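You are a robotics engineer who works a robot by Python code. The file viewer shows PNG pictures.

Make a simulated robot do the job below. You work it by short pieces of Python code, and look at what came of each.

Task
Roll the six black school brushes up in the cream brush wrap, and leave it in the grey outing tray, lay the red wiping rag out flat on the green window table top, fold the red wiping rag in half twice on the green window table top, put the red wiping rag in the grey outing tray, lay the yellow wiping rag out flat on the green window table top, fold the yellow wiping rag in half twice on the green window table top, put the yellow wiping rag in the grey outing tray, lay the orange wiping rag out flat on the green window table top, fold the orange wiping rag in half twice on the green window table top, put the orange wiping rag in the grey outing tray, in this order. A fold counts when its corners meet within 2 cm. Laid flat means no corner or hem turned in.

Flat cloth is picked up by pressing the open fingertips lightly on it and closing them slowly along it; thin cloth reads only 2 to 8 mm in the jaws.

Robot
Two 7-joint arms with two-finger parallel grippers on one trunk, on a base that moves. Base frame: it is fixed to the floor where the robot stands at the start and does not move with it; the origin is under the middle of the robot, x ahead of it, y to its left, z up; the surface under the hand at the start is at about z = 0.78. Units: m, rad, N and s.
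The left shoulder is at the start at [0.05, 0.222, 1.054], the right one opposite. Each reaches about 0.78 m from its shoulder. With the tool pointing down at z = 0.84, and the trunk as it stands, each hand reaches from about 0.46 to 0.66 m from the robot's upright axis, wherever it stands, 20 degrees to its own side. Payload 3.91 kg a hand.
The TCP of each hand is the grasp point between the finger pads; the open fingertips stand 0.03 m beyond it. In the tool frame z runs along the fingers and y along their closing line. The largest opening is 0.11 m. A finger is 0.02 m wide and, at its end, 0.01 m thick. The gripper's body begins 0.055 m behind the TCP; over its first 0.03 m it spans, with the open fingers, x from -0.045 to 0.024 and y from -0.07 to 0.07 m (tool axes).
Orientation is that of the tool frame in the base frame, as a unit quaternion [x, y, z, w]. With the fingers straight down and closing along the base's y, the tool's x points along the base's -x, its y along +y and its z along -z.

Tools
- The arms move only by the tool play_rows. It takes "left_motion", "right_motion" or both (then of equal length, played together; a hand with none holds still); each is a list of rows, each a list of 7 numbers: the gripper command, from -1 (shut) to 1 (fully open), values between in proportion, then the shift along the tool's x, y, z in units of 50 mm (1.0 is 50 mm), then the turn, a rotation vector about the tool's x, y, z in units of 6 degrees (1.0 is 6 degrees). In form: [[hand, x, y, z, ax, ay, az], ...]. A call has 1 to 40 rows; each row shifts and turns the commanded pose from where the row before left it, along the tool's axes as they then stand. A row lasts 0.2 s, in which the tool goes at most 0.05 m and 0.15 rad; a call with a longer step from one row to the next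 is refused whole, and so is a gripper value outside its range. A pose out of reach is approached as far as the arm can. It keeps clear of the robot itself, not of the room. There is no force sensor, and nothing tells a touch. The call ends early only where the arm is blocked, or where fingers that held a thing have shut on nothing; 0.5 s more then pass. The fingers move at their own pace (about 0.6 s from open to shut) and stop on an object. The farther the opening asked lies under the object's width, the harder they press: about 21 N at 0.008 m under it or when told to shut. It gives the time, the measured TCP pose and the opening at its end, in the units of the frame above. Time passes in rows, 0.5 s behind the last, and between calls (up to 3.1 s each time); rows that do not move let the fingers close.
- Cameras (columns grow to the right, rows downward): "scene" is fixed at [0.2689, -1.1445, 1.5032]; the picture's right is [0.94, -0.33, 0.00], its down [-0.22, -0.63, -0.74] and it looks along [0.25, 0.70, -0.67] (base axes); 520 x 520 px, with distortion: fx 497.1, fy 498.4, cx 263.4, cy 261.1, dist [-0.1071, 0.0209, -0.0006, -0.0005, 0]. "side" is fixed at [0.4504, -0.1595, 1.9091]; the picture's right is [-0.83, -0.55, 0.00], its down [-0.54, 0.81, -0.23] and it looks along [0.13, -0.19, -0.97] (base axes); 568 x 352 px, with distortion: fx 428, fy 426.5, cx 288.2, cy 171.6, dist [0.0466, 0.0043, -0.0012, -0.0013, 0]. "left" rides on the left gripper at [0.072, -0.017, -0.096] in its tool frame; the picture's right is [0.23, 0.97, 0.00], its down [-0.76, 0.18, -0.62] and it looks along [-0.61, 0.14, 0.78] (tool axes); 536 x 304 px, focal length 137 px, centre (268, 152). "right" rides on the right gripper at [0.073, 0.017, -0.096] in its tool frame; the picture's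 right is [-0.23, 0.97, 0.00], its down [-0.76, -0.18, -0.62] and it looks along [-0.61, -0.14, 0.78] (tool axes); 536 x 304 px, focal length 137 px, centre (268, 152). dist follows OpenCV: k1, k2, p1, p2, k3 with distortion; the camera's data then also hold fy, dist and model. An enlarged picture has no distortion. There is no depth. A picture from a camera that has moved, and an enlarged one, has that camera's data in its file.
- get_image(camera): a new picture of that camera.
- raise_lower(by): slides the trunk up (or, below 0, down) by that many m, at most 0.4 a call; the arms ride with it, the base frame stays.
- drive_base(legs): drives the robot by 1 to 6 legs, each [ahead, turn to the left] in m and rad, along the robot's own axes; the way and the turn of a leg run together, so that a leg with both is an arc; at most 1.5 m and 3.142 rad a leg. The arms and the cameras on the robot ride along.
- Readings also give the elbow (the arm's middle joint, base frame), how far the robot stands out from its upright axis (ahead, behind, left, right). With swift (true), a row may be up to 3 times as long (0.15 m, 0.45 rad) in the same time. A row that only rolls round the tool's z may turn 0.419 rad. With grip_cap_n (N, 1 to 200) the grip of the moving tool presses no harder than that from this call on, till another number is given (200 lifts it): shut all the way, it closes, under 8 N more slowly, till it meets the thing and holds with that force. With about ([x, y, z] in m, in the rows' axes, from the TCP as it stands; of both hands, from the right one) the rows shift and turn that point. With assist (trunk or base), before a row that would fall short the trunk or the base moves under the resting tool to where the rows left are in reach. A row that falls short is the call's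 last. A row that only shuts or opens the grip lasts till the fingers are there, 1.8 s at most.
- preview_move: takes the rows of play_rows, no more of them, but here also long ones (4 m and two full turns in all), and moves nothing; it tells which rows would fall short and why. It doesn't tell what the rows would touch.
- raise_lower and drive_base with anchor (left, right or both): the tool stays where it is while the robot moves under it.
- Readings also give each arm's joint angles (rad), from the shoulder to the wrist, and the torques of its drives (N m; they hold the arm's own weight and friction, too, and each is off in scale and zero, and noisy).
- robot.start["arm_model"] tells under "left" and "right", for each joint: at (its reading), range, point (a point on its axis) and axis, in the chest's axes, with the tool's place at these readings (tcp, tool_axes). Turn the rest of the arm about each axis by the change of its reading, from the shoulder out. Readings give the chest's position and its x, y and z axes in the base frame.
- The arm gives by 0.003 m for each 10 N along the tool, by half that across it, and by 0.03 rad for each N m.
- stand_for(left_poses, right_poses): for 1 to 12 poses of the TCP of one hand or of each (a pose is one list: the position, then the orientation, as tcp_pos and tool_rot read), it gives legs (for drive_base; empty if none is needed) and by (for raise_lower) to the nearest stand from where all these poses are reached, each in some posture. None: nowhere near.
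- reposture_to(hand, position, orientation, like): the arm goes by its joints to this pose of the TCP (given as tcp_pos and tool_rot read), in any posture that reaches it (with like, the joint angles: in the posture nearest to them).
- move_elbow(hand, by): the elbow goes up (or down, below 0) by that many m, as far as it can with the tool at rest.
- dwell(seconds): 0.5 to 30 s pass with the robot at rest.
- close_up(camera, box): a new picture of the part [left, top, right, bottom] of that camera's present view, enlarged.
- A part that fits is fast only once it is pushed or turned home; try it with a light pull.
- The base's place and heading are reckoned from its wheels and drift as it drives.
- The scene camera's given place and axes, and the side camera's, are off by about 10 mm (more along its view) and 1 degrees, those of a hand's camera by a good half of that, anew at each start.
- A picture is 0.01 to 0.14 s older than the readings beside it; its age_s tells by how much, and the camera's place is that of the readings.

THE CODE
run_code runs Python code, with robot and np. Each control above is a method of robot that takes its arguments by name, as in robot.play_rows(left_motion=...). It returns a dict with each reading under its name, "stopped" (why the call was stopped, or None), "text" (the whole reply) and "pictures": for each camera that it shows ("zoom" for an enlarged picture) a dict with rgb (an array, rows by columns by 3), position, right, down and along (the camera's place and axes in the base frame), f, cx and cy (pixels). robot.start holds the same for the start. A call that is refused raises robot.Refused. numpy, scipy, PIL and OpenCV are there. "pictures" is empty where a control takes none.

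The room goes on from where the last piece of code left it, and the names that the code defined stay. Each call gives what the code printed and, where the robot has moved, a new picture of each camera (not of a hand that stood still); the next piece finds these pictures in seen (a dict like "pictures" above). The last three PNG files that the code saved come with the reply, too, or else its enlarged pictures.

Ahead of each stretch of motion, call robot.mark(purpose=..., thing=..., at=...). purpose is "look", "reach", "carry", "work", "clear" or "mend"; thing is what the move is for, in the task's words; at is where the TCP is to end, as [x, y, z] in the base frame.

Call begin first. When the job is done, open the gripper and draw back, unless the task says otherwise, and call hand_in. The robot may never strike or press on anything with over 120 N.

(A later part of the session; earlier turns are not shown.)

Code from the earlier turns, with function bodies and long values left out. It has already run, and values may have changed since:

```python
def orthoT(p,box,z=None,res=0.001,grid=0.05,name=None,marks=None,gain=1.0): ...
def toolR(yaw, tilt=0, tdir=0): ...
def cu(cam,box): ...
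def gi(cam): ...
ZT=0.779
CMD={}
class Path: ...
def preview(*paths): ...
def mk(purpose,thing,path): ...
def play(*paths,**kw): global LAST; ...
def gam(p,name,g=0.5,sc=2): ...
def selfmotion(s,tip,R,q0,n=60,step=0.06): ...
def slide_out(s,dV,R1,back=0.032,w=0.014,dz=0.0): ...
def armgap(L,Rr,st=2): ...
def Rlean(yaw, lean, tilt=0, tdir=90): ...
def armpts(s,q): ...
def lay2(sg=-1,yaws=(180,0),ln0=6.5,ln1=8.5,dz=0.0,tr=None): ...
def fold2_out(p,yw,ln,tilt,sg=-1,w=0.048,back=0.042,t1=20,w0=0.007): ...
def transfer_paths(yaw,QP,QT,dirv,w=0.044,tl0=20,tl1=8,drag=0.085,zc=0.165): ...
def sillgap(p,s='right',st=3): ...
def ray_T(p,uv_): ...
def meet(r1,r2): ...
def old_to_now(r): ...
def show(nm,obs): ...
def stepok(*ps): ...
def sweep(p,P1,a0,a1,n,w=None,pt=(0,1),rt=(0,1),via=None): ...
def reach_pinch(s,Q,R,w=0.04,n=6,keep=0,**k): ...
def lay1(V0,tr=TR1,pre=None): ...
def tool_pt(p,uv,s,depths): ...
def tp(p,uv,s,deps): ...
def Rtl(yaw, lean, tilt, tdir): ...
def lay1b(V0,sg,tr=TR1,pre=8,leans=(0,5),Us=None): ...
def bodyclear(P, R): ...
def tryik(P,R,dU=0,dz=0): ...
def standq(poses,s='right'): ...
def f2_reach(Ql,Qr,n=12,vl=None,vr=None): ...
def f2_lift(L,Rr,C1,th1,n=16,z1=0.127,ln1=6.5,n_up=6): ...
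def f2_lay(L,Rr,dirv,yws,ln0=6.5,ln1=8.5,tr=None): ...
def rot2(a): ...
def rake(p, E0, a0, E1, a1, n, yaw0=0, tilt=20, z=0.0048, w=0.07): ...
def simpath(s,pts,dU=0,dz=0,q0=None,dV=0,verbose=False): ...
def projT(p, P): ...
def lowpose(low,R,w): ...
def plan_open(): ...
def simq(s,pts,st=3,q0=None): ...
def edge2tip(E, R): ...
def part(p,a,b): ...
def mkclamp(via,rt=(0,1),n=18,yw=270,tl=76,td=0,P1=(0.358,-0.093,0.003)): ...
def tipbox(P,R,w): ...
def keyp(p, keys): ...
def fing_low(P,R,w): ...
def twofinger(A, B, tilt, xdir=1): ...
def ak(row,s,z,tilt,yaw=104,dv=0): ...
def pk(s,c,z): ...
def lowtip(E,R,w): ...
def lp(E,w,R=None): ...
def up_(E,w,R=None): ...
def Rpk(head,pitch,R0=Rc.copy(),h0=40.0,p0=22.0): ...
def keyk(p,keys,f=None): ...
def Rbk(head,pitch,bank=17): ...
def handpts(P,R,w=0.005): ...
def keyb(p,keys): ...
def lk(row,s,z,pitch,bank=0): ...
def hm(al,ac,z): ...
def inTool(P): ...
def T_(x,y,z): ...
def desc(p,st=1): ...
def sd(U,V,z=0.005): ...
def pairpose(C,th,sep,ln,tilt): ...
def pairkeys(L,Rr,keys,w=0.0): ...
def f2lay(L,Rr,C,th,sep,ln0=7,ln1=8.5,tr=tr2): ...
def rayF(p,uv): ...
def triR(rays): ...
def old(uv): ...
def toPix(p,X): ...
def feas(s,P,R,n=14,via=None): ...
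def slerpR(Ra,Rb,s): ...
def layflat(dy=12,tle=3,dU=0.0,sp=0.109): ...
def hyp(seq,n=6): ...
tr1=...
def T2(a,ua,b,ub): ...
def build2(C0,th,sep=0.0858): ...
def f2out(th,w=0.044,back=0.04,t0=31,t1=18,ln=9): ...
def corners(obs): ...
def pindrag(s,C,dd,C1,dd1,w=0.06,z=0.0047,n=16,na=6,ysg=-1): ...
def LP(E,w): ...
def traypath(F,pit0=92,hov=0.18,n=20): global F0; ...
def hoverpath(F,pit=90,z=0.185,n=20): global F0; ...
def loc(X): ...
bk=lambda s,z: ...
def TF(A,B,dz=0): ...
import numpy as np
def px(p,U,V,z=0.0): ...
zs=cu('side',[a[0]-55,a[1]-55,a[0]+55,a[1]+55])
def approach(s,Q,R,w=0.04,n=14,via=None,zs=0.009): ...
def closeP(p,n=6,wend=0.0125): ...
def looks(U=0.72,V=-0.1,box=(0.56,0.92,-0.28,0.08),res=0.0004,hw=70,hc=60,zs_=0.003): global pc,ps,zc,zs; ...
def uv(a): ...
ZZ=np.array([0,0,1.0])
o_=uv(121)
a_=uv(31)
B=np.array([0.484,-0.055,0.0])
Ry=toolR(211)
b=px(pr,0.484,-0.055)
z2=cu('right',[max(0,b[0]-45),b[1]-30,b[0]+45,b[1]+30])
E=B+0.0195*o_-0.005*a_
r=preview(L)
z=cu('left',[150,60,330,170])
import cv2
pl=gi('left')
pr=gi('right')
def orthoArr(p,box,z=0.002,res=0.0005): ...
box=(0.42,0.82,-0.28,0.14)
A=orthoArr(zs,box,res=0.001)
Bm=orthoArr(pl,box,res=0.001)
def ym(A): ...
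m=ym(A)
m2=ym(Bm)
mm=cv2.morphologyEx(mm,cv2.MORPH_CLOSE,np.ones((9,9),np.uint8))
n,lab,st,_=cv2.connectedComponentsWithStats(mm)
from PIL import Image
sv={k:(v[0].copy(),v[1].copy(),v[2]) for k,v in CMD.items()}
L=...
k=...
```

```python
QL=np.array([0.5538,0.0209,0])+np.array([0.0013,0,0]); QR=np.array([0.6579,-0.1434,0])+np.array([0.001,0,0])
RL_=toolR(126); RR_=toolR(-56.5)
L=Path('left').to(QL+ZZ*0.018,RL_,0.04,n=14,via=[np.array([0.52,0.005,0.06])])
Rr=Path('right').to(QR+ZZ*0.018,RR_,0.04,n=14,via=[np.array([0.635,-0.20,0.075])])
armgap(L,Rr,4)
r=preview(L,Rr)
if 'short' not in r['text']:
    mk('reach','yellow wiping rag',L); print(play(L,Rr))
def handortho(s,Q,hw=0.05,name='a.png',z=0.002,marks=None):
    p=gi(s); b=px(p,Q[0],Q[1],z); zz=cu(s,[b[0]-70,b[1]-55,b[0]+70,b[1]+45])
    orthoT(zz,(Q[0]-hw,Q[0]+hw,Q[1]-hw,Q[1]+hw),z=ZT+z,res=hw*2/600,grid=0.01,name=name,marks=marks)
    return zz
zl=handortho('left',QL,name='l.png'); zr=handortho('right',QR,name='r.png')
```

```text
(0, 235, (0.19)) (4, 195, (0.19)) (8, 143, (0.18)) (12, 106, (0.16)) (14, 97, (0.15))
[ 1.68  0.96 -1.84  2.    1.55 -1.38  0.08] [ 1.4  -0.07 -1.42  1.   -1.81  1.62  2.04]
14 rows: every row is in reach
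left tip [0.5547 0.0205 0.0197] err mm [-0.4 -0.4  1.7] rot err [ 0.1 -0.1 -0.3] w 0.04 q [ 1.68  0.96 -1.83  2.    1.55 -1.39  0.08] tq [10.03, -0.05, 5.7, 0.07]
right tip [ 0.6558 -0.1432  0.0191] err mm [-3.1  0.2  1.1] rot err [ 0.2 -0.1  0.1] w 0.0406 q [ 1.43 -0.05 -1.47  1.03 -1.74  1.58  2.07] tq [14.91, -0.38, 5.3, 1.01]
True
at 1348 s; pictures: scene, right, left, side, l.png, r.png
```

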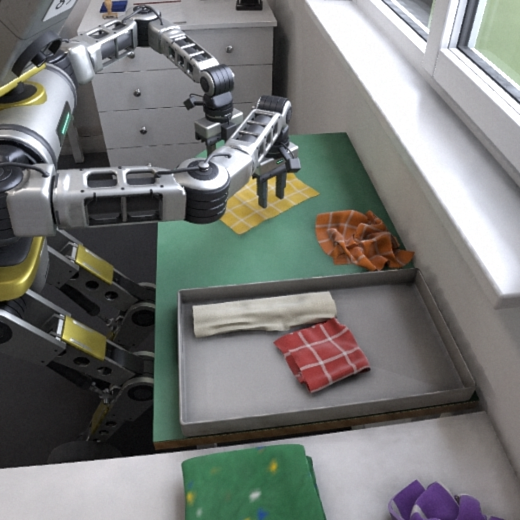

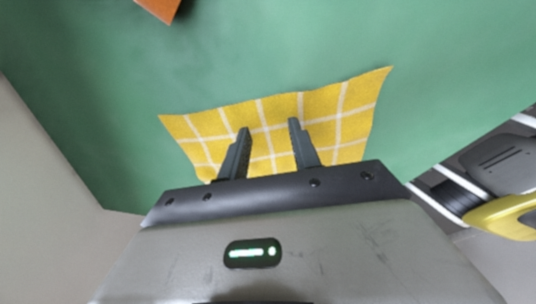

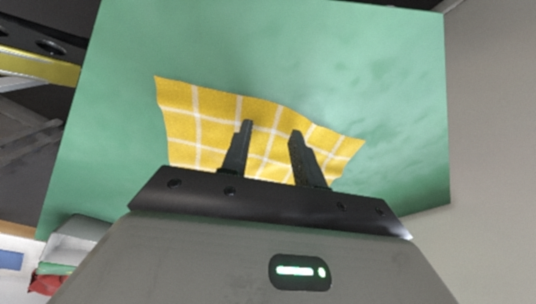

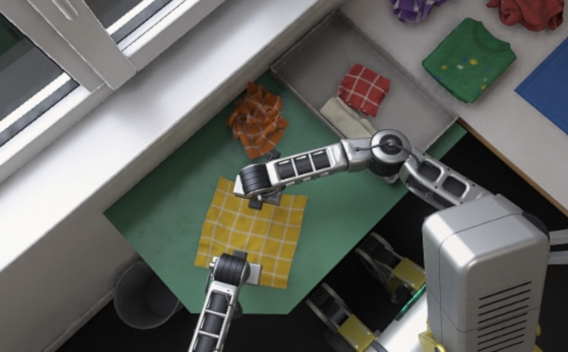

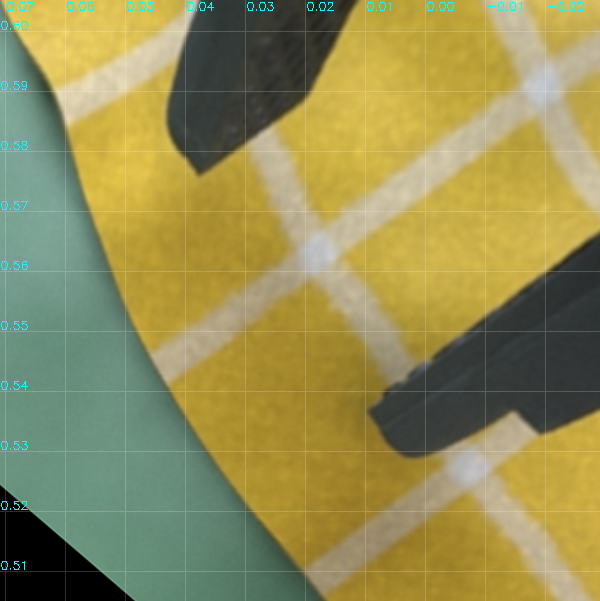

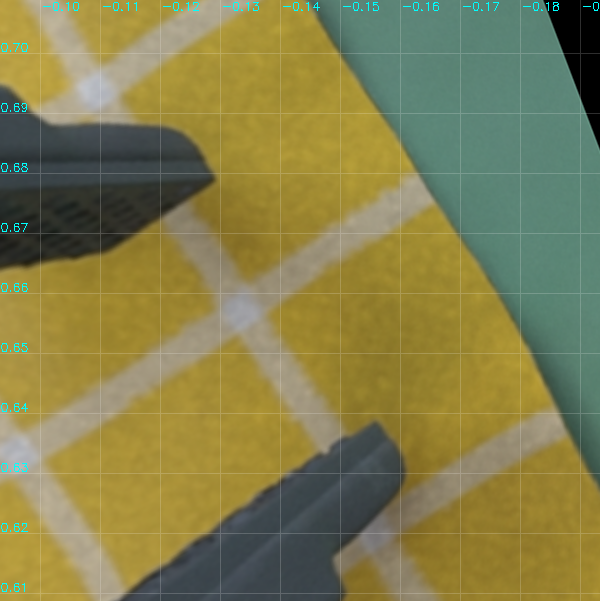

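```python
QL=np.array([0.5571,0.0219,0.0]); QR=np.array([0.6633,-0.1442,-0.0005])
L=closeP(approach('left',QL,RL_,0.04,n=2,zs=0.008)); Rr=closeP(approach('right',QR,RR_,0.04,n=2,zs=0.008))
r=preview(L,Rr)
if 'short' not in r['text']:
    mk('reach','yellow wiping rag',L); print(play(L,Rr))
z=cu('left',[190,70,350,170]); gam(z,'l.png',0.8,1)
z=cu('right',[186,70,346,170]); gam(z,'r.png',0.8,1)
```

```text
12 rows: every row is in reach
left tip [0.5564 0.0214 0.0025] err mm [-0.7 -0.5  2.5] rot err [ 0.3  0.  -0.1] w 0.0022 q [ 1.69  0.94 -1.88  1.98  1.54 -1.35  0.08] tq [8.6, -0.43, 4.71, -0.04]
right tip [ 0.6613 -0.1438  0.0026] err mm [-2.   0.4  3.1] rot err [ 0.1 -0.   0.2] w 0.0028 q [ 1.42 -0.07 -1.48  0.98 -1.75  1.56  2.03] tq [13.14, -0.67, 4.08, 1.04]
True
at 1356 s; pictures: scene, right, left, side, l.png, r.png
```

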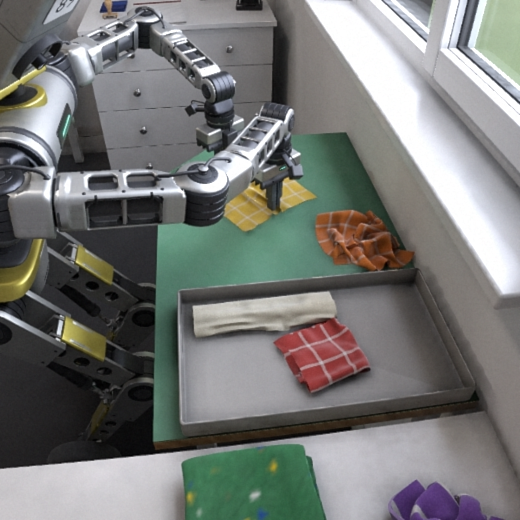

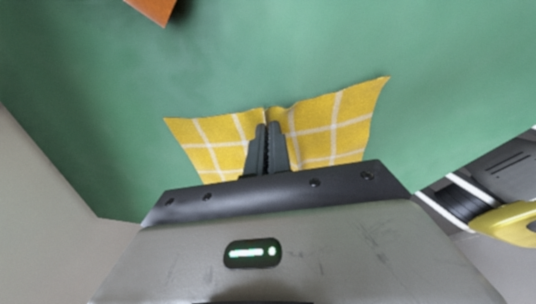

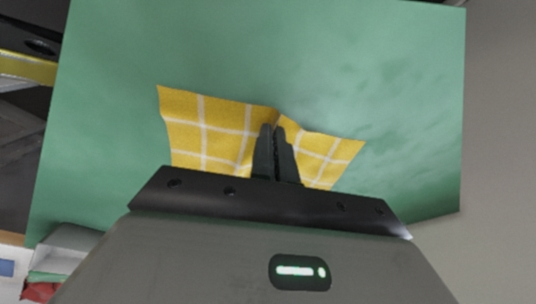

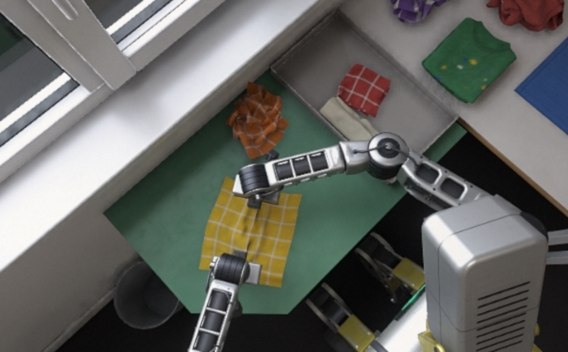

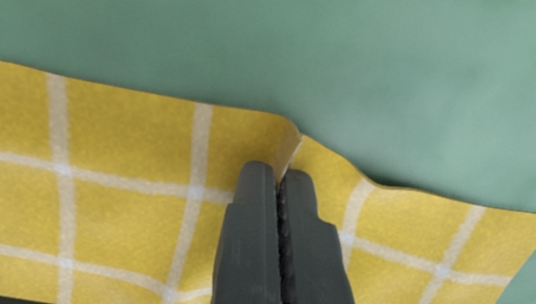

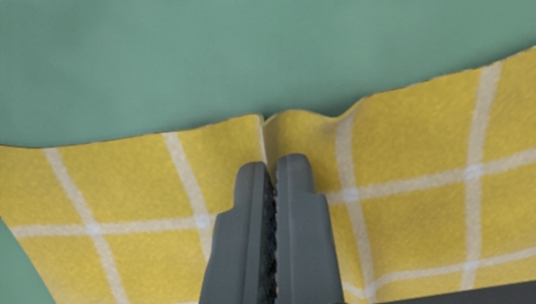

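```python
from scipy.interpolate import PchipInterpolator as PC
def pairmove(keys,offL=0,offR=0,fade=8,w=0.0,lnL=None,lnR=None):
    # keys: row,U,V,z,th,sep,leanL,leanR
    K=np.array(keys,float); f=PC(K[:,0],K[:,1:])
    L=Path('left'); Rr=Path('right')
    for i in range(1,int(K[-1,0])+1):
        U,V,z,th,sep,a,b=f(i); k=max(0,1-i/fade); C=np.array([U,V,z]); d=uv(th+90)
        L.add(C+d*sep/2,Rlean(th+90+offL*k,a),w); Rr.add(C-d*sep/2,Rlean(th-90+offR*k,b),w)
    return L,Rr
C=(QL+QR)/2; d=QL-QR; th0=np.degrees(np.arctan2(d[1],d[0]))-90; sep=np.linalg.norm(d[:2]); print(C,th0,sep)
keys=[(0,C[0],C[1],0,th0,sep,0,0),(2,C[0],C[1],0.015,th0,sep,0,0),(7,C[0],C[1],0.095,th0,sep,0,0),(10,C[0]-0.003,C[1]-0.008,0.134,th0+2,sep,0,0.5),
      (14,0.598,-0.125,0.147,48,sep,0,2),(19,0.581,-0.235,0.147,74,sep,0,4),(23,0.5735,-0.293,0.145,88.5,sep,0,5),(25,0.5735,-0.30,0.144,90,sep,0,5)]
L,Rr=pairmove(keys,offL=126-(th0+90),offR=-56.5-(th0-90))
desc(L,4); desc(Rr,4); armgap(L,Rr,3); r=preview(L,Rr)
```

```text
[ 0.6102 -0.0611 -0.0003] 32.59378567984824 0.19714880167021048
0 [0.557 0.022 0.   ] tilt 0 tdir 0 x [-0.59  0.81  0.  ] w 0.0
4 [0.557 0.022 0.043] tilt 0 tdir 0 x [-0.56  0.83  0.  ] w 0.0
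8 [0.556 0.021 0.11 ] tilt 0 tdir 0 x [-0.54  0.84  0.  ] w 0.0
12 [ 0.54  -0.015  0.143] tilt 0 tdir 0 x [-0.64  0.77  0.  ] w 0.0
16 [ 0.508 -0.115  0.147] tilt 0 tdir 0 x [-0.85  0.53  0.  ] w 0.0
20 [ 0.482 -0.233  0.147] tilt 0 tdir 0 x [-0.98  0.2   0.  ] w 0.0
24 [ 0.475 -0.297  0.144] tilt 0 tdir 0 x [-1.    0.01  0.  ] w 0.0
25 [ 0.475 -0.3    0.144] tilt 0 tdir 0 x [-1.  0.  0.] w 0.0
0 [ 0.663 -0.144 -0.   ] tilt 0 tdir 0 x [ 0.55 -0.83  0.  ] w 0.0
4 [ 0.663 -0.144  0.043] tilt 0 tdir 0 x [ 0.55 -0.84  0.  ] w 0.0
8 [ 0.663 -0.145  0.11 ] tilt 0 tdir 123 x [ 0.54 -0.84 -0.  ] w 0.0
12 [ 0.666 -0.166  0.143] tilt 1 tdir 130 x [ 0.64 -0.77 -0.02] w 0.0
16 [ 0.675 -0.22   0.147] tilt 3 tdir 148 x [ 0.85 -0.53 -0.05] w 0.0
20 [ 0.675 -0.273  0.147] tilt 4 tdir 168 x [ 0.98 -0.2  -0.08] w 0.0
24 [ 0.672 -0.299  0.144] tilt 5 tdir 180 x [ 1.   -0.01 -0.09] w 0.0
25 [ 0.672 -0.3    0.144] tilt 5 tdir 180 x [ 1.    0.   -0.09] w 0.0
(0, 100, (0.14)) (3, 100, (0.16)) (6, 100, (0.16)) (9, 101, (0.21)) (12, 102, (0.23)) (15, 104, (0.23)) (18, 106, (0.23)) (21, 82, (0.28)) (24, 61, (0.28)) (25, 59, (0.28))
[ 2.04 -0.05 -1.7   1.65  2.04 -1.4   1.62] [ 1.62  0.32 -1.32  1.19 -1.56  1.89  0.89]
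25 rows: every row is in reach
at 1356 s; pictures: scene, side
```

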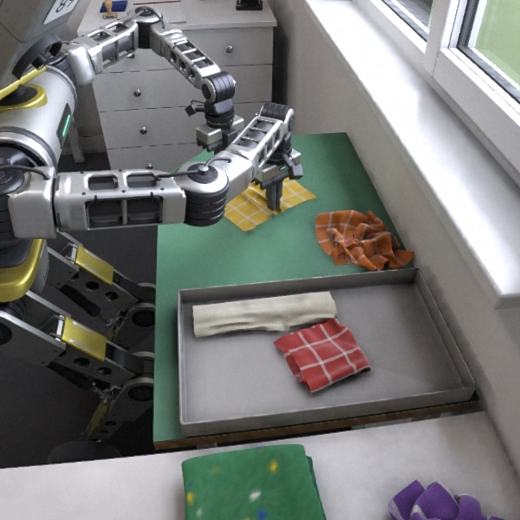

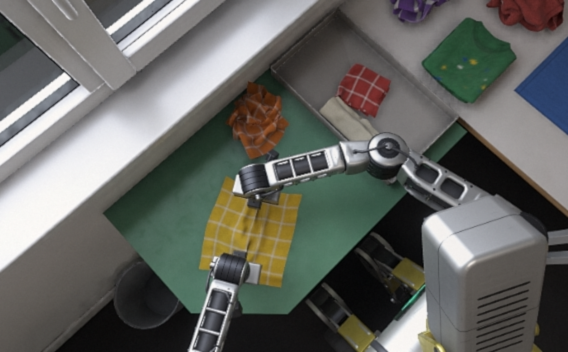

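```python
def cat(a,b):
    p=Path(a.s if hasattr(a,'s') else 'left'); p.pts=list(a.pts)+list(b.pts[1:]); return p
print(L.__dict__.keys())
def lay1c(C,sep,tr,sg=1,lnL=0,lnR=0,L=None,Rr=None):
    L=L or Path('left'); Rr=Rr or Path('right')
    for s_,z_,t_ in tr:
        L.add(np.array([C[0]-sep/2,C[1]+sg*s_,z_]),Rlean(180,lnL,t_,-90*sg),0.0)
        Rr.add(np.array([C[0]+sep/2,C[1]+sg*s_,z_]),Rlean(0,lnR,t_,-90*sg),0.0)
    return L,Rr
for Uc,V0,ln in [(0.5735,-0.30,0),(0.5735,-0.30,-3),(0.565,-0.31,0),(0.56,-0.32,0)]:
    keys=[(0,C[0],C[1],0,th0,sep,0,0),(2,C[0],C[1],0.015,th0,sep,0,0),(7,C[0],C[1],0.095,th0,sep,0,0),(10,C[0]-0.003,C[1]-0.008,0.134,th0+2,sep,0,0),
      (14,0.598,-0.125,0.147,48,sep,0,ln*0.3),(19,Uc+0.008,V0+0.065,0.147,74,sep,0,ln*0.8),(23,Uc,V0+0.007,0.145,88.5,sep,0,ln),(25,Uc,V0,0.144,90,sep,0,ln)]
    L,Rr=pairmove(keys,offL=126-(th0+90),offR=-56.5-(th0-90))
    lay1c((Uc,V0),sep,tr1,1,0,ln,L,Rr)
    print(Uc,V0,ln); armgap(L,Rr,3); r=preview(L,Rr)
desc(part(Rr,24,39),3)
```

```text
dict_keys(['s', 'pts'])
0.5735 -0.3 0
(0, 100, (0.14)) (3, 100, (0.16)) (6, 100, (0.16)) (9, 101, (0.21)) (12, 101, (0.28)) (15, 100, (0.28)) (18, 101, (0.23)) (21, 81, (0.28)) (24, 61, (0.28)) (27, 64, (0.26)) (30, 71, (0.24)) (33, 69, (0.21)) (36, 52, (0.18)) (39, 60, (0.16), 'X')
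[ 1.75  0.77 -2.01  2.26  1.53 -0.82  1.44] [ 1.44 -0.36 -1.57  0.6  -1.93  1.82  0.94]
39 rows: right hand would fall short: row 37, 38 (row 37: joint 2 at its end (1 is at the shoulder); short by 0.007 m and 0.017 rad; no clear posture reaches the last pose from here; it does with the base 0.1 m ahead and 0.0 to the left; it does with the tool turned by [0.14, -0.209, 0.07] rad about the base axes; with assist the robot looks for a place from which the rows are in reach)
0.5735 -0.3 -3
(0, 100, (0.14)) (3, 100, (0.16)) (6, 100, (0.16)) (9, 101, (0.21)) (12, 100, (0.28)) (15, 98, (0.28)) (18, 93, (0.37)) (21, 79, (0.28)) (24, 60, (0.28)) (27, 63, (0.26)) (30, 71, (0.24)) (33, 70, (0.21)) (36, 57, (0.18)) (39, 57, (0.16), 'X')
[ 1.75  0.77 -2.01  2.26  1.53 -0.82  1.44] [ 1.44 -0.36 -1.57  0.63 -1.97  1.81  0.96]
39 rows: right hand would fall short: row 38 (row 38: joint 2 at its end (1 is at the shoulder); short by 0.008 m and 0.017 rad; no clear posture reaches the last pose from here; it does with the base 0.1 m ahead and 0.0 to the left; it does with the tool turned by [0.14, -0.192, 0.087] rad about the base axes; with assist the robot looks for a place from which the rows are in reach)
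0.565 -0.31 0
(0, 100, (0.14)) (3, 100, (0.16)) (6, 100, (0.16)) (9, 101, (0.21)) (12, 101, (0.28)) (15, 101, (0.23)) (18, 101, (0.23)) (21, 84, (0.28)) (24, 64, (0.28)) (27, 67, (0.26)) (30, 75, (0.24)) (33, 76, (0.21)) (36, 64, (0.18)) (39, 60, (0.16), 'X')
[ 1.77  0.73 -2.03  2.28  1.49 -0.8   1.52] [ 1.44 -0.36 -1.57  0.6  -1.93  1.84  0.94]
39 rows: right hand would fall short: row 39 (row 39: joint 2 at its end (1 is at the shoulder); short by 0.006 m and 0.0 rad; no clear posture reaches the last pose from here; it does with the base 0.1 m ahead and 0.0 to the left; it does with the tool turned by [0.14, -0.209, 0.07] rad about the base axes; with assist the robot looks for a place from which the rows are in reach)
0.56 -0.32 0
(0, 100, (0.14)) (3, 100, (0.16)) (6, 100, (0.16)) (9, 101, (0.21)) (12, 101, (0.28)) (15, 101, (0.23)) (18, 101, (0.23)) (21, 84, (0.28)) (24, 65, (0.28)) (27, 67, (0.26)) (30, 77, (0.24)) (33, 79, (0.21)) (36, 71, (0.18)) (39, 59, (0.16), 'X')
[ 1.78  0.69 -2.04  2.29  1.47 -0.78  1.58] [ 1.44 -0.36 -1.57  0.59 -1.94  1.85  0.93]
39 rows: every row is in reach
0 [ 0.659 -0.319  0.144] tilt 0 tdir 0 x [ 1.   -0.01  0.  ] w 0.0
3 [ 0.659 -0.309  0.123] tilt 0 tdir 0 x [1. 0. 0.] w 0.0
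6 [ 0.659 -0.265  0.098] tilt 5 tdir -90 x [1. 0. 0.] w 0.0
9 [ 0.659 -0.223  0.066] tilt 14 tdir -90 x [1. 0. 0.] w 0.0
12 [ 0.659 -0.189  0.031] tilt 22 tdir -90 x [1. 0. 0.] w 0.0
14 [ 0.659 -0.172  0.013] tilt 25 tdir -90 x [1. 0. 0.] w 0.0
at 1356 s; pictures: scene, side
```

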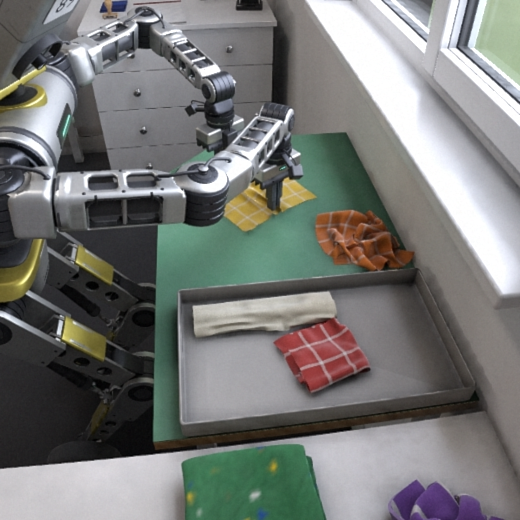

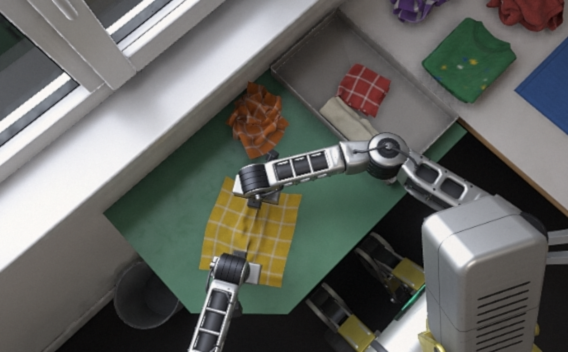

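```python
Uc,V0,ln=0.543,-0.328,0
keys=[(0,C[0],C[1],0,th0,sep,0,0),(2,C[0],C[1],0.015,th0,sep,0,0),(7,C[0],C[1],0.095,th0,sep,0,0),(10,C[0]-0.003,C[1]-0.008,0.134,th0+2,sep,0,0),
      (14,0.59,-0.125,0.147,48,sep,0,0),(19,Uc+0.014,V0+0.075,0.147,74,sep,0,0),(23,Uc+0.001,V0+0.009,0.145,88.5,sep,0,0),(25,Uc,V0,0.144,90,sep,0,0)]
L,Rr=pairmove(keys,offL=126-(th0+90),offR=-56.5-(th0-90))
L1,R1=part(L,0,25),part(Rr,0,25)
lay1c((Uc,V0),sep,tr1,1,0,0,L,Rr)
fold2_out(L,180,0,25,sg=1,w=0.04,back=0.03); fold2_out(Rr,0,0,25,sg=1,w=0.04,back=0.03)
armgap(L,Rr,3); print(len(L1.pts),len(L.pts))
print(simpath('left',L.pts)[0],simpath('right',Rr.pts)[0])
La,Ra=Path('left'),Path('right')
La.pts=L.pts[:1]+L.pts[2:26:2]+L.pts[26:]; Ra.pts=Rr.pts[:1]+Rr.pts[2:26:2]+Rr.pts[26:]
r=preview(La,Ra)
L1.pts=L.pts[:26]; R1.pts=Rr.pts[:26]
if 'short' not in r['text']:
    mk('work','yellow wiping rag',L1); print(play(L1,R1))
    pc=gi('scene'); b=px(pc,Uc,V0,0.08); zc=cu('scene',[b[0]-85,b[1]-85,b[0]+85,b[1]+85]); gam(zc,'sc.png',0.8,2)
    zl=cu('left',[150,30,390,190]); gam(zl,'l.png',0.8,2)
    zr=cu('right',[146,30,386,190]); gam(zr,'r.png',0.8,2)
```

```text
(0, 100, (0.14)) (3, 100, (0.16)) (6, 100, (0.16)) (9, 101, (0.21)) (12, 101, (0.28)) (15, 101, (0.23)) (18, 101, (0.23)) (21, 90, (0.28)) (24, 71, (0.28)) (27, 74, (0.26)) (30, 84, (0.24)) (33, 88, (0.21)) (36, 84, (0.18)) (39, 77, (0.16)) (42, 80, (0.17)) (45, 80, (0.17)) (48, 80, (0.18))
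[ 1.9   0.64 -2.03  2.35  1.55 -0.86  1.65] [ 1.51 -0.25 -1.59  0.84 -1.78  1.84  1.07]
25 49
[] []
35 rows: every row is in reach
left tip [ 0.4441 -0.329   0.1448] err mm [-0.3 -1.   0.8] rot err [0.  0.  0.2] w 0.0022 q [ 2.05 -0.15 -1.67  1.63  2.04 -1.39  1.71] tq [9.64, 3.86, 5.15, -2.39]
right tip [ 0.6396 -0.328   0.1456] err mm [-2.   0.   1.6] rot err [ 0.2 -0.1  0. ] w 0.0022 q [ 1.68  0.53 -1.43  1.53 -1.48  1.77  1.02] tq [13.42, 0.05, 6.52, 0.04]
True
at 1362 s; pictures: scene, right, left, side, sc.png, l.png, r.png
```

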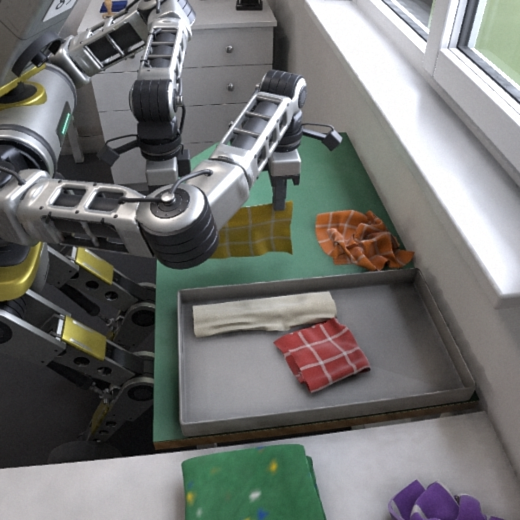

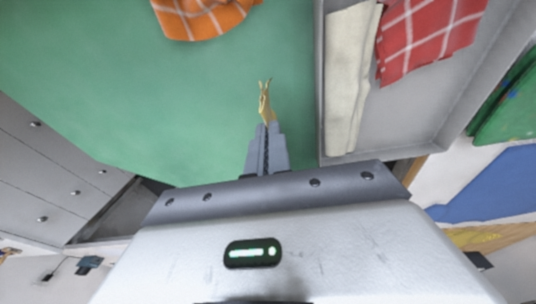

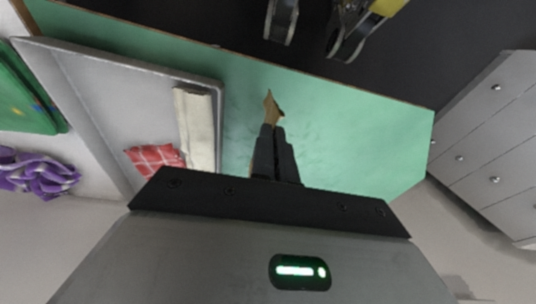

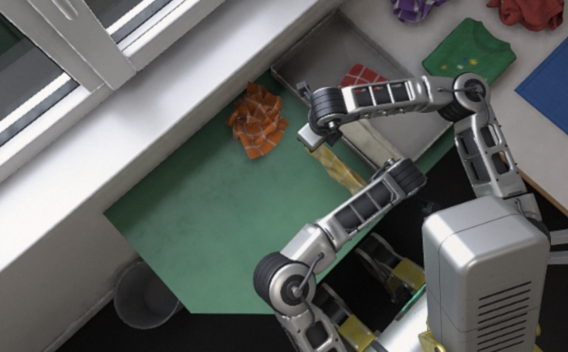

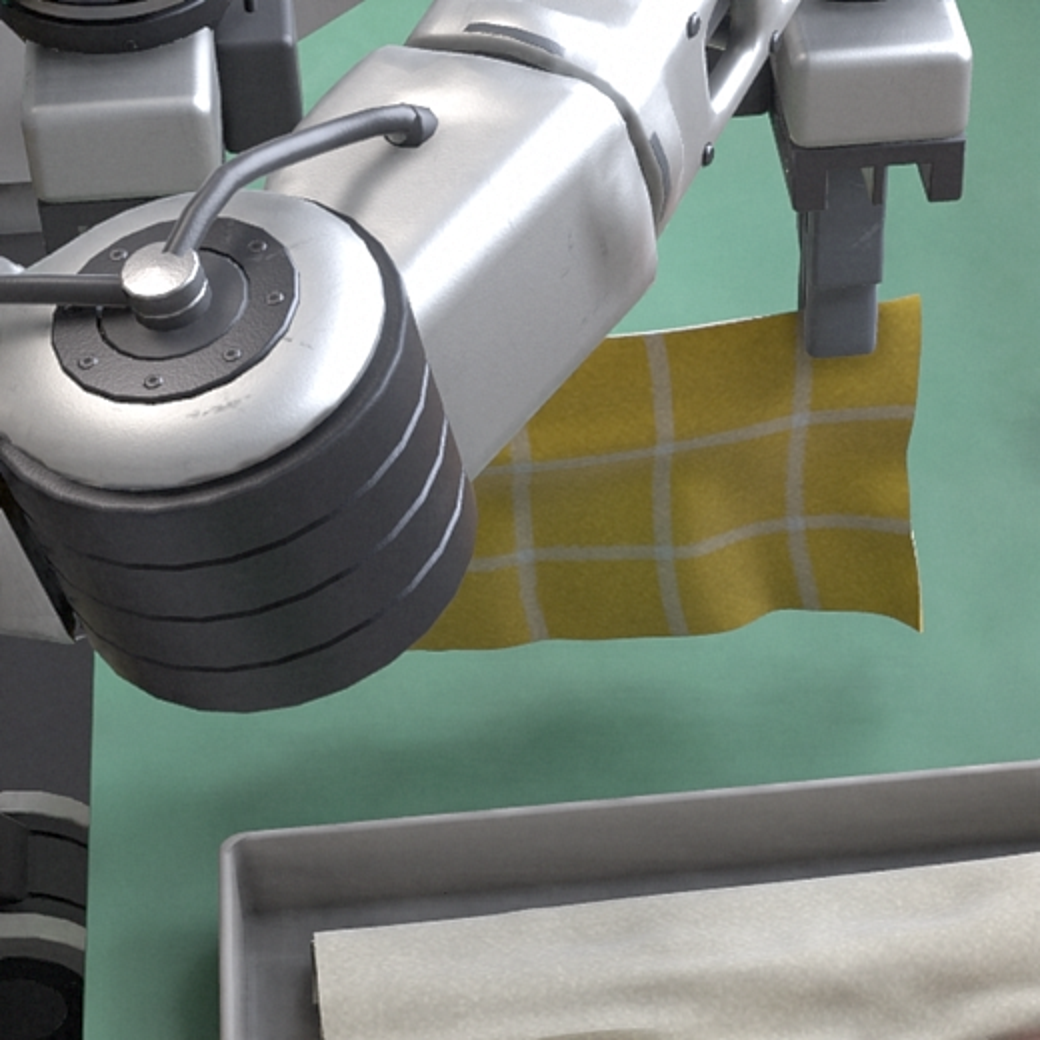

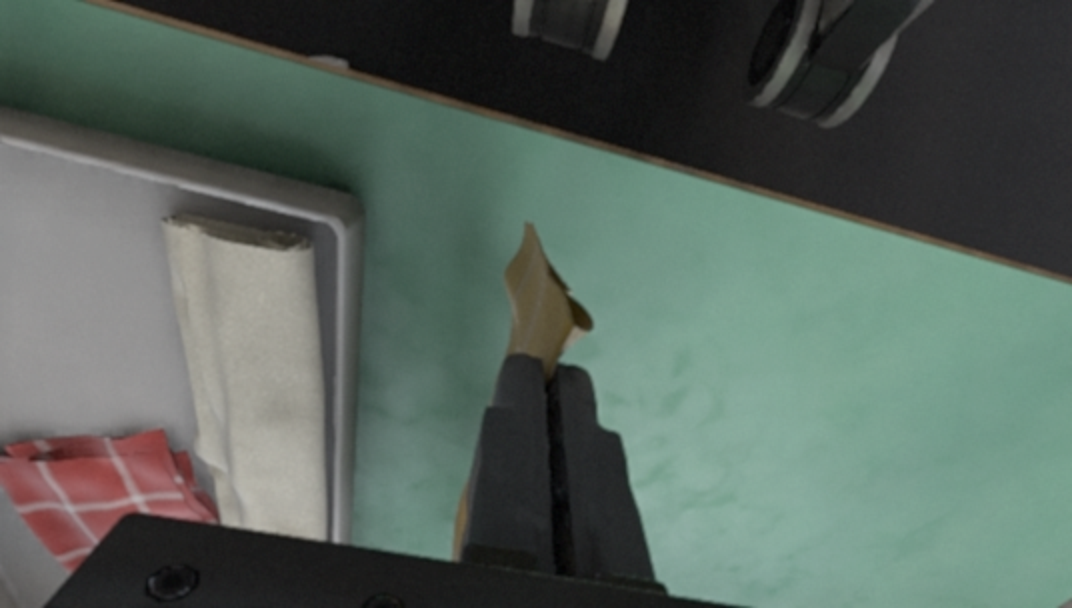

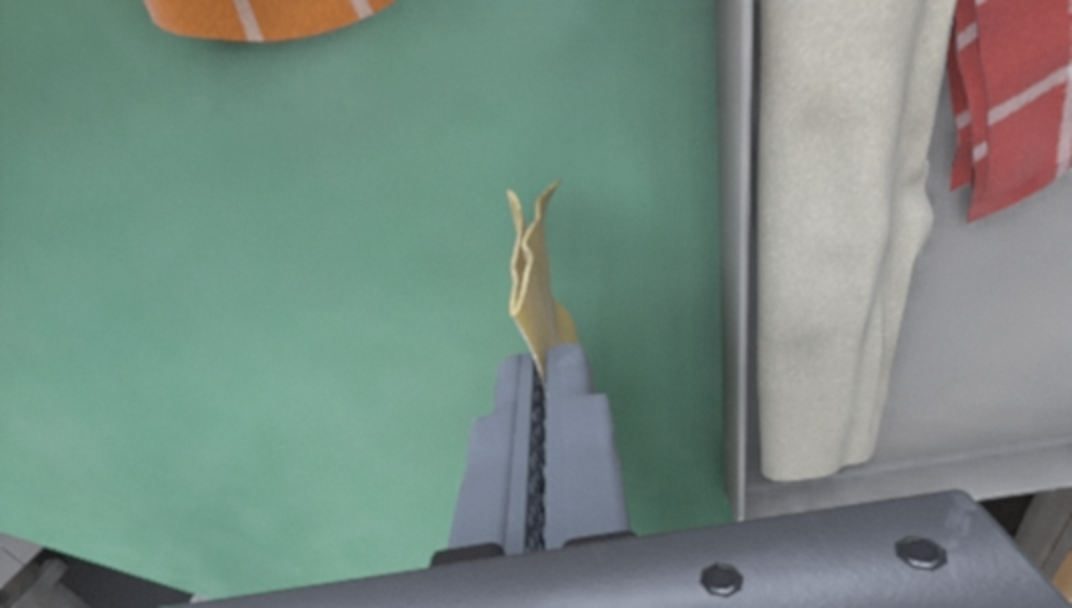

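```python
print(T2(zc,(921,631),zr,(557,181)))
print(T2(zc,(921,296),zr,(514,315)))
zl2=cu('left',[240,65,300,125]); gam(zl2,'l.png',0.7,2)
ps=gi('side'); a=px(ps,Uc,V0,0.08); zs=cu('side',[a[0]-45,a[1]-45,a[0]+45,a[1]+45]); gam(zs,'o1.png',0.8,2)
```

```text
(array([ 0.6692, -0.3374,  0.0288]), 1.0)
(array([ 0.6653, -0.3247,  0.1554]), 1.0)
at 1362 s; pictures: l.png, o1.png
```

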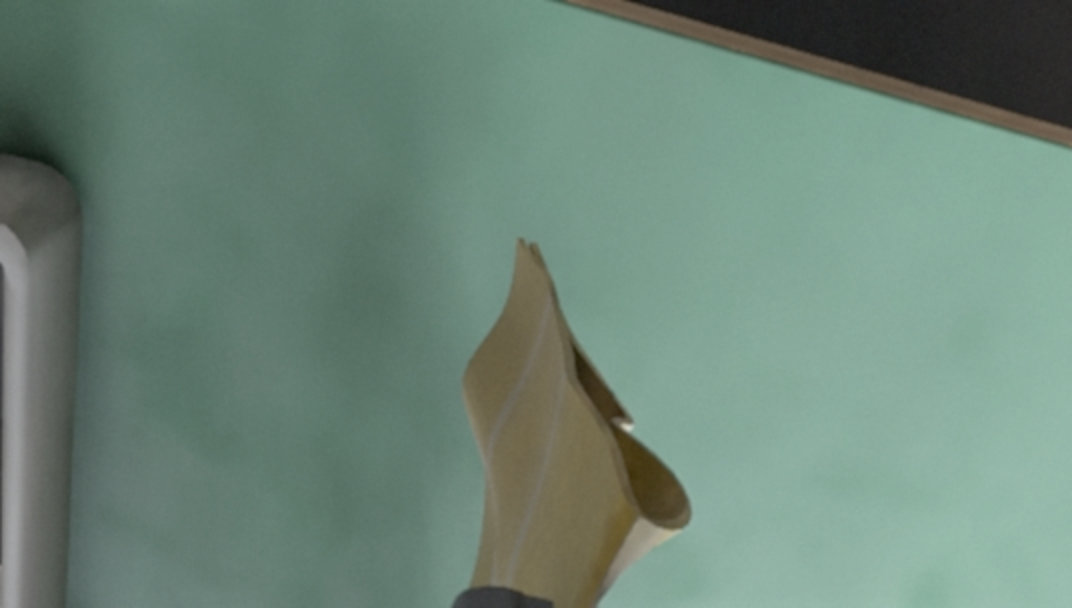

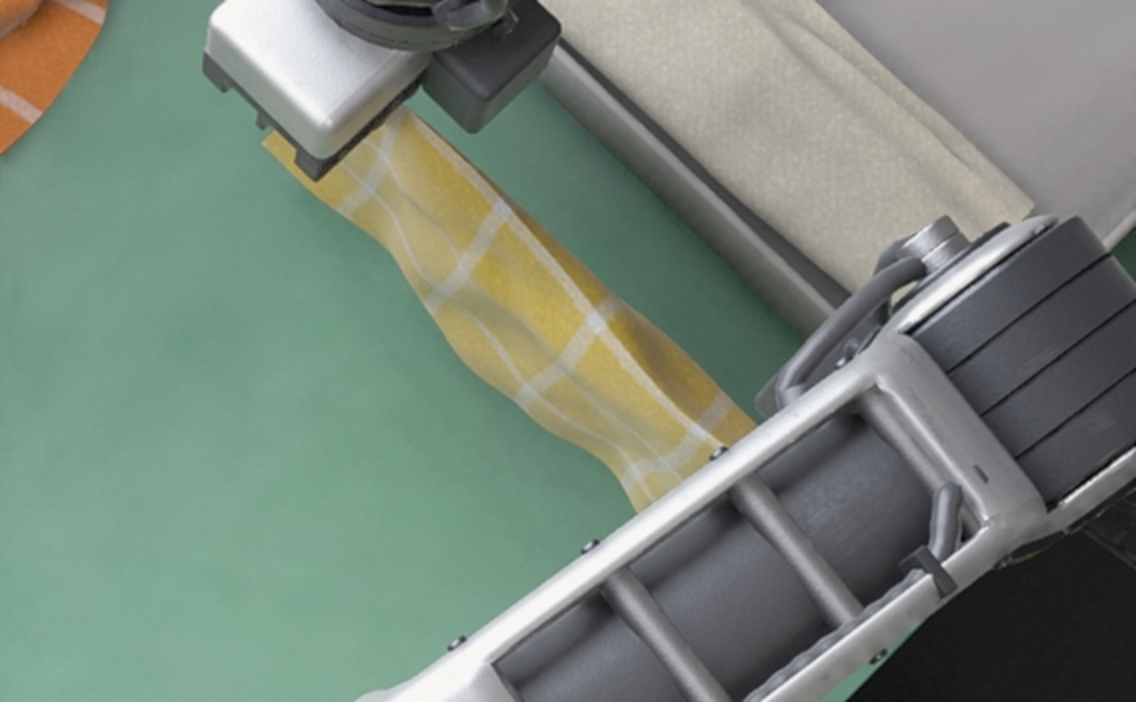

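```python
L,Rr=Path('left'),Path('right')
lay1c((Uc,V0),sep,[(0.0,0.139,0)]+list(tr1),1,0,0,L,Rr)
r=preview(L,Rr)
if 'short' not in r['text']:
    mk('work','yellow wiping rag',L); print(play(L,Rr))
    looks(Uc,-0.24,box=(0.39,0.72,-0.38,-0.10),res=0.0004,hw=70,hc=75)
    zl=cu('left',[120,30,360,190]); gam(zl,'l.png',0.8,2)
    zr=cu('right',[176,30,416,190]); gam(zr,'r.png',0.8,2)
```

```text
Traceback (most recent call last):
  File "code682", line 3, in <module>
    r=preview(L,Rr)
  File "code18", line 69, in preview
    n=prep(paths); k=int(np.ceil(n/40)); idx=sorted(set(list(range(0,n+1,k))+[n]))[:41]
                                                             ~~~~~^^^^^^^^^
ValueError: range() arg 3 must not be zero
at 1362 s; pictures: none, as the robot has not moved
```

```python
L,Rr=lay1c((Uc,V0),sep,[(0.0,0.139,0)]+list(tr1),1,0,0)
r=preview(L,Rr)
if 'short' not in r['text']:
    mk('work','yellow wiping rag',L); print(play(L,Rr))
    looks(Uc,-0.24,box=(0.39,0.72,-0.38,-0.10),res=0.0004,hw=70,hc=75)
    zl=cu('left',[120,30,360,190]); gam(zl,'l.png',0.8,2)
    zr=cu('right',[176,30,416,190]); gam(zr,'r.png',0.8,2)
```

```text
15 rows: every row is in reach
left tip [ 0.4438 -0.1764  0.0114] err mm [-0.6 -0.4  0.4] rot err [ 0.1  0.  -0. ] w 0.0022 q [ 1.78  0.64 -2.06  2.34  1.39 -0.76  1.7 ] tq [8.52, -0.58, 4.29, 0.48]
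right tip [ 0.6393 -0.1758  0.0121] err mm [-2.3  0.2  1.1] rot err [-0.2 -0.1  0. ] w 0.0022 q [ 1.51 -0.27 -1.75  0.81 -1.71  1.8   1.08] tq [14.96, 0.25, 4.25, 0.34]
True
at 1366 s; pictures: scene, right, left, side, sc.png, l.png, r.png
```

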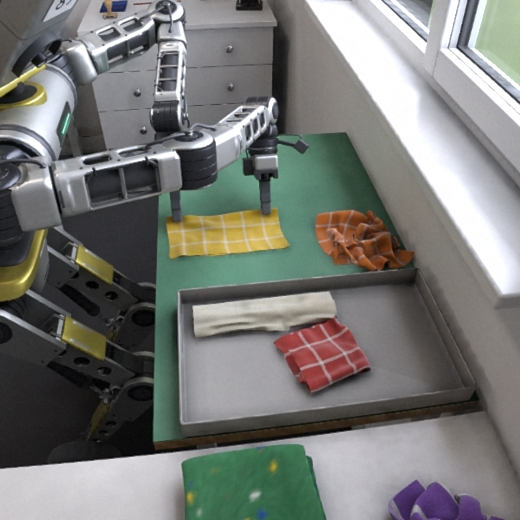

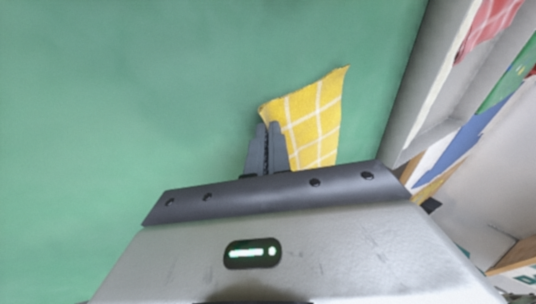

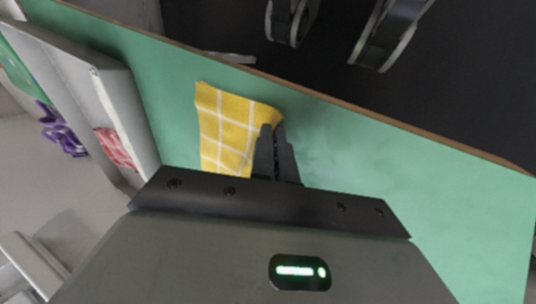

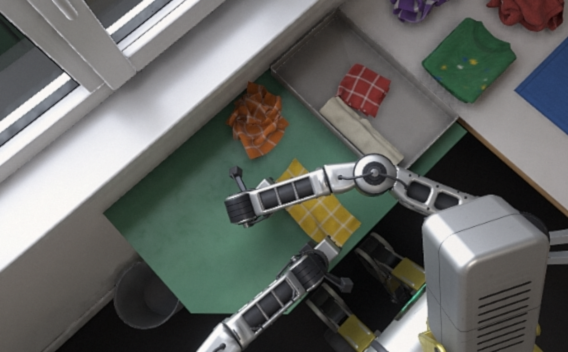

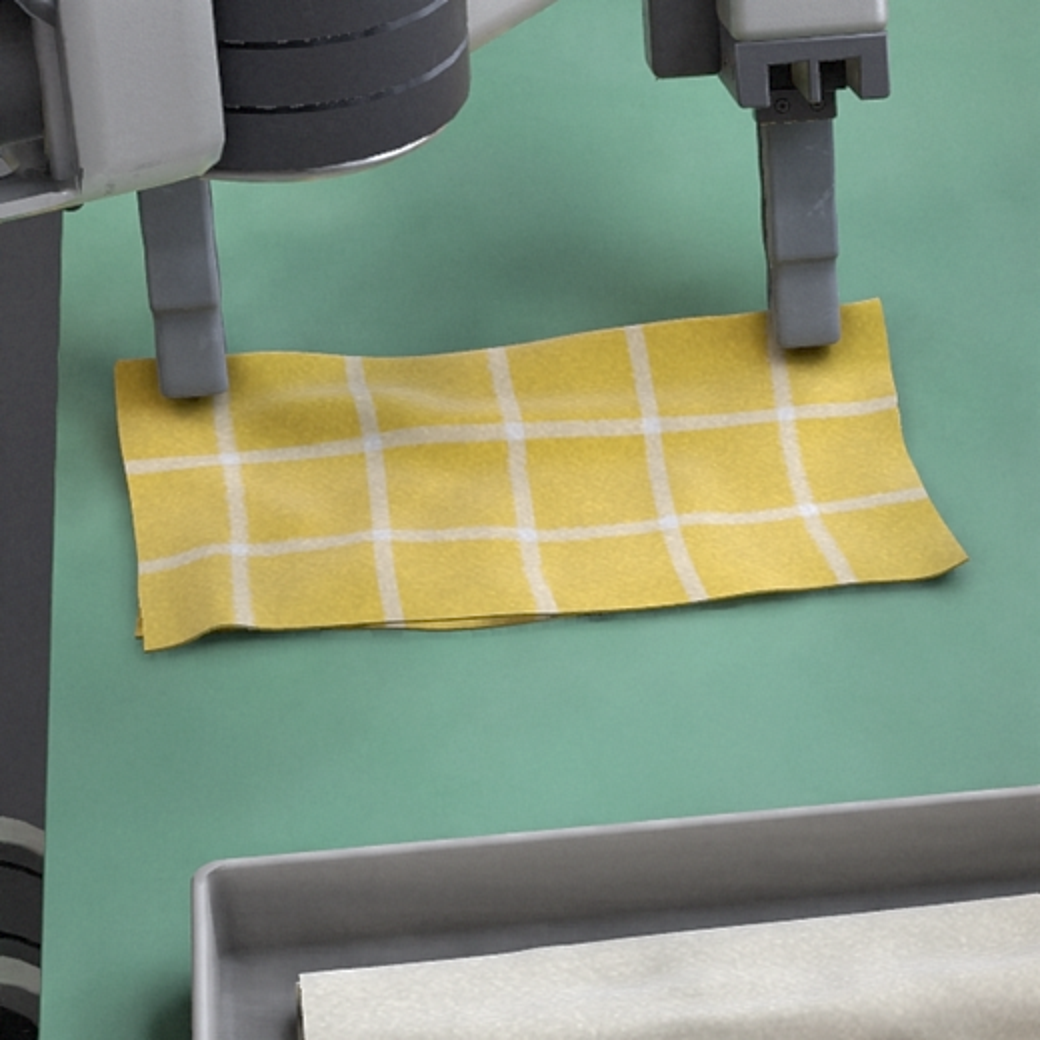

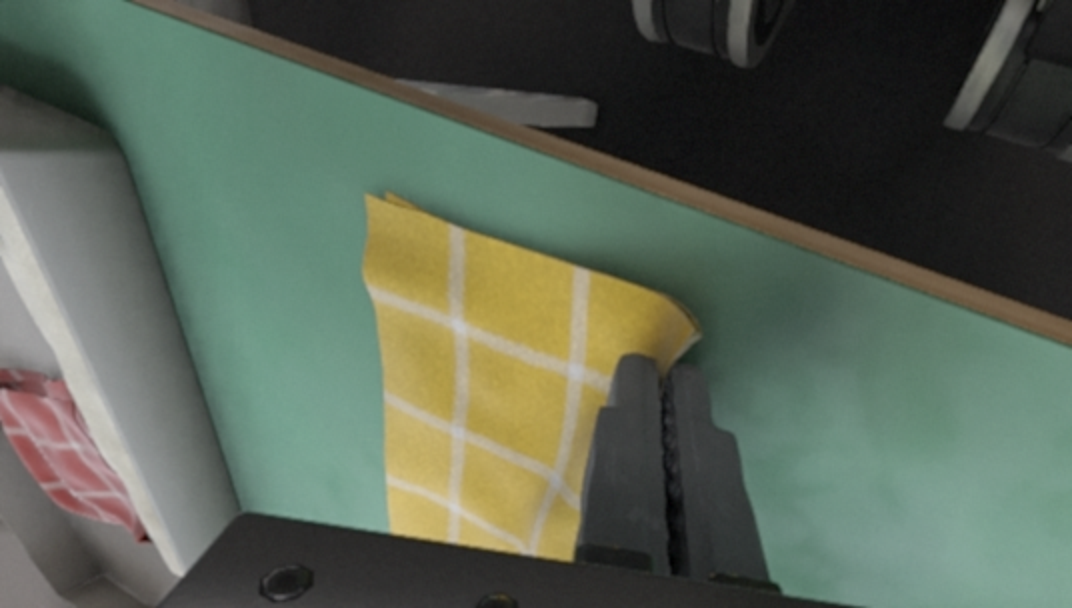

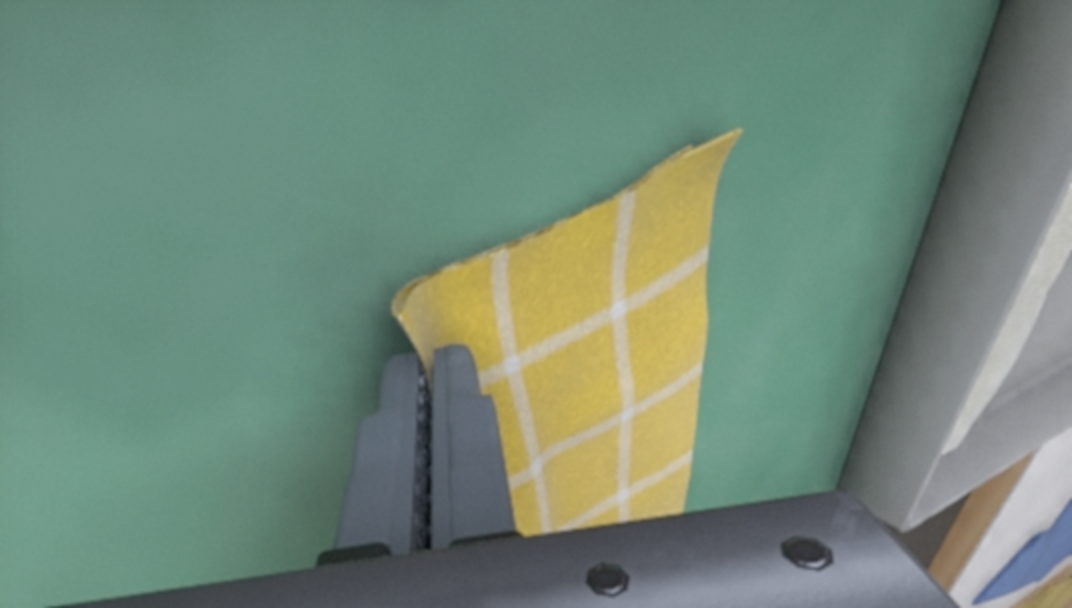

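```python
L,Rr=Path('left'),Path('right')
fold2_out(L,180,0,25,sg=1,w=0.04,back=0.03); fold2_out(Rr,0,0,25,sg=1,w=0.04,back=0.03)
for p,yw,ln_ in [(L,176,0),(Rr,-4,0)]:
    P,R,w=p.pts[-1]
    p.add(P+np.array([0,0.003,0.01]),Rlean(yw+2,0,17,-90),0.042).add(P+np.array([0,0.003,0.02]),Rlean(yw,0,13,-90),0.044)
r=preview(L,Rr)
if 'short' not in r['text']:
    mk('clear','yellow wiping rag',L); print(play(L,Rr))
    zl=cu('left',[120,30,360,190]); gam(zl,'l.png',0.8,2)
    zr=cu('right',[176,30,416,190]); gam(zr,'r.png',0.8,2)
    pc=gi('scene'); b=px(pc,Uc,-0.24); zc=cu('scene',[b[0]-70,b[1]-70,b[0]+70,b[1]+70]); gam(zc,'sc.png',0.8,2)
```

```text
11 rows: every row is in reach
left tip [ 0.4436 -0.1583  0.0549] err mm [-0.8 -0.3  0.9] rot err [-0.  -0.1 -0.2] w 0.0428 q [ 1.96  0.56 -1.97  2.33  1.66 -0.99  1.61] tq [8.5, 0.52, 4.47, -0.71]
right tip [ 0.6394 -0.1575  0.0554] err mm [-2.1  0.4  1.4] rot err [-0.  -0.2  0.1] w 0.0443 q [ 1.58 -0.14 -1.61  0.99 -1.64  1.75  1.2 ] tq [14.39, 0.4, 4.97, 0.1]
True
at 1368 s; pictures: scene, right, left, side, l.png, r.png, sc.png
```

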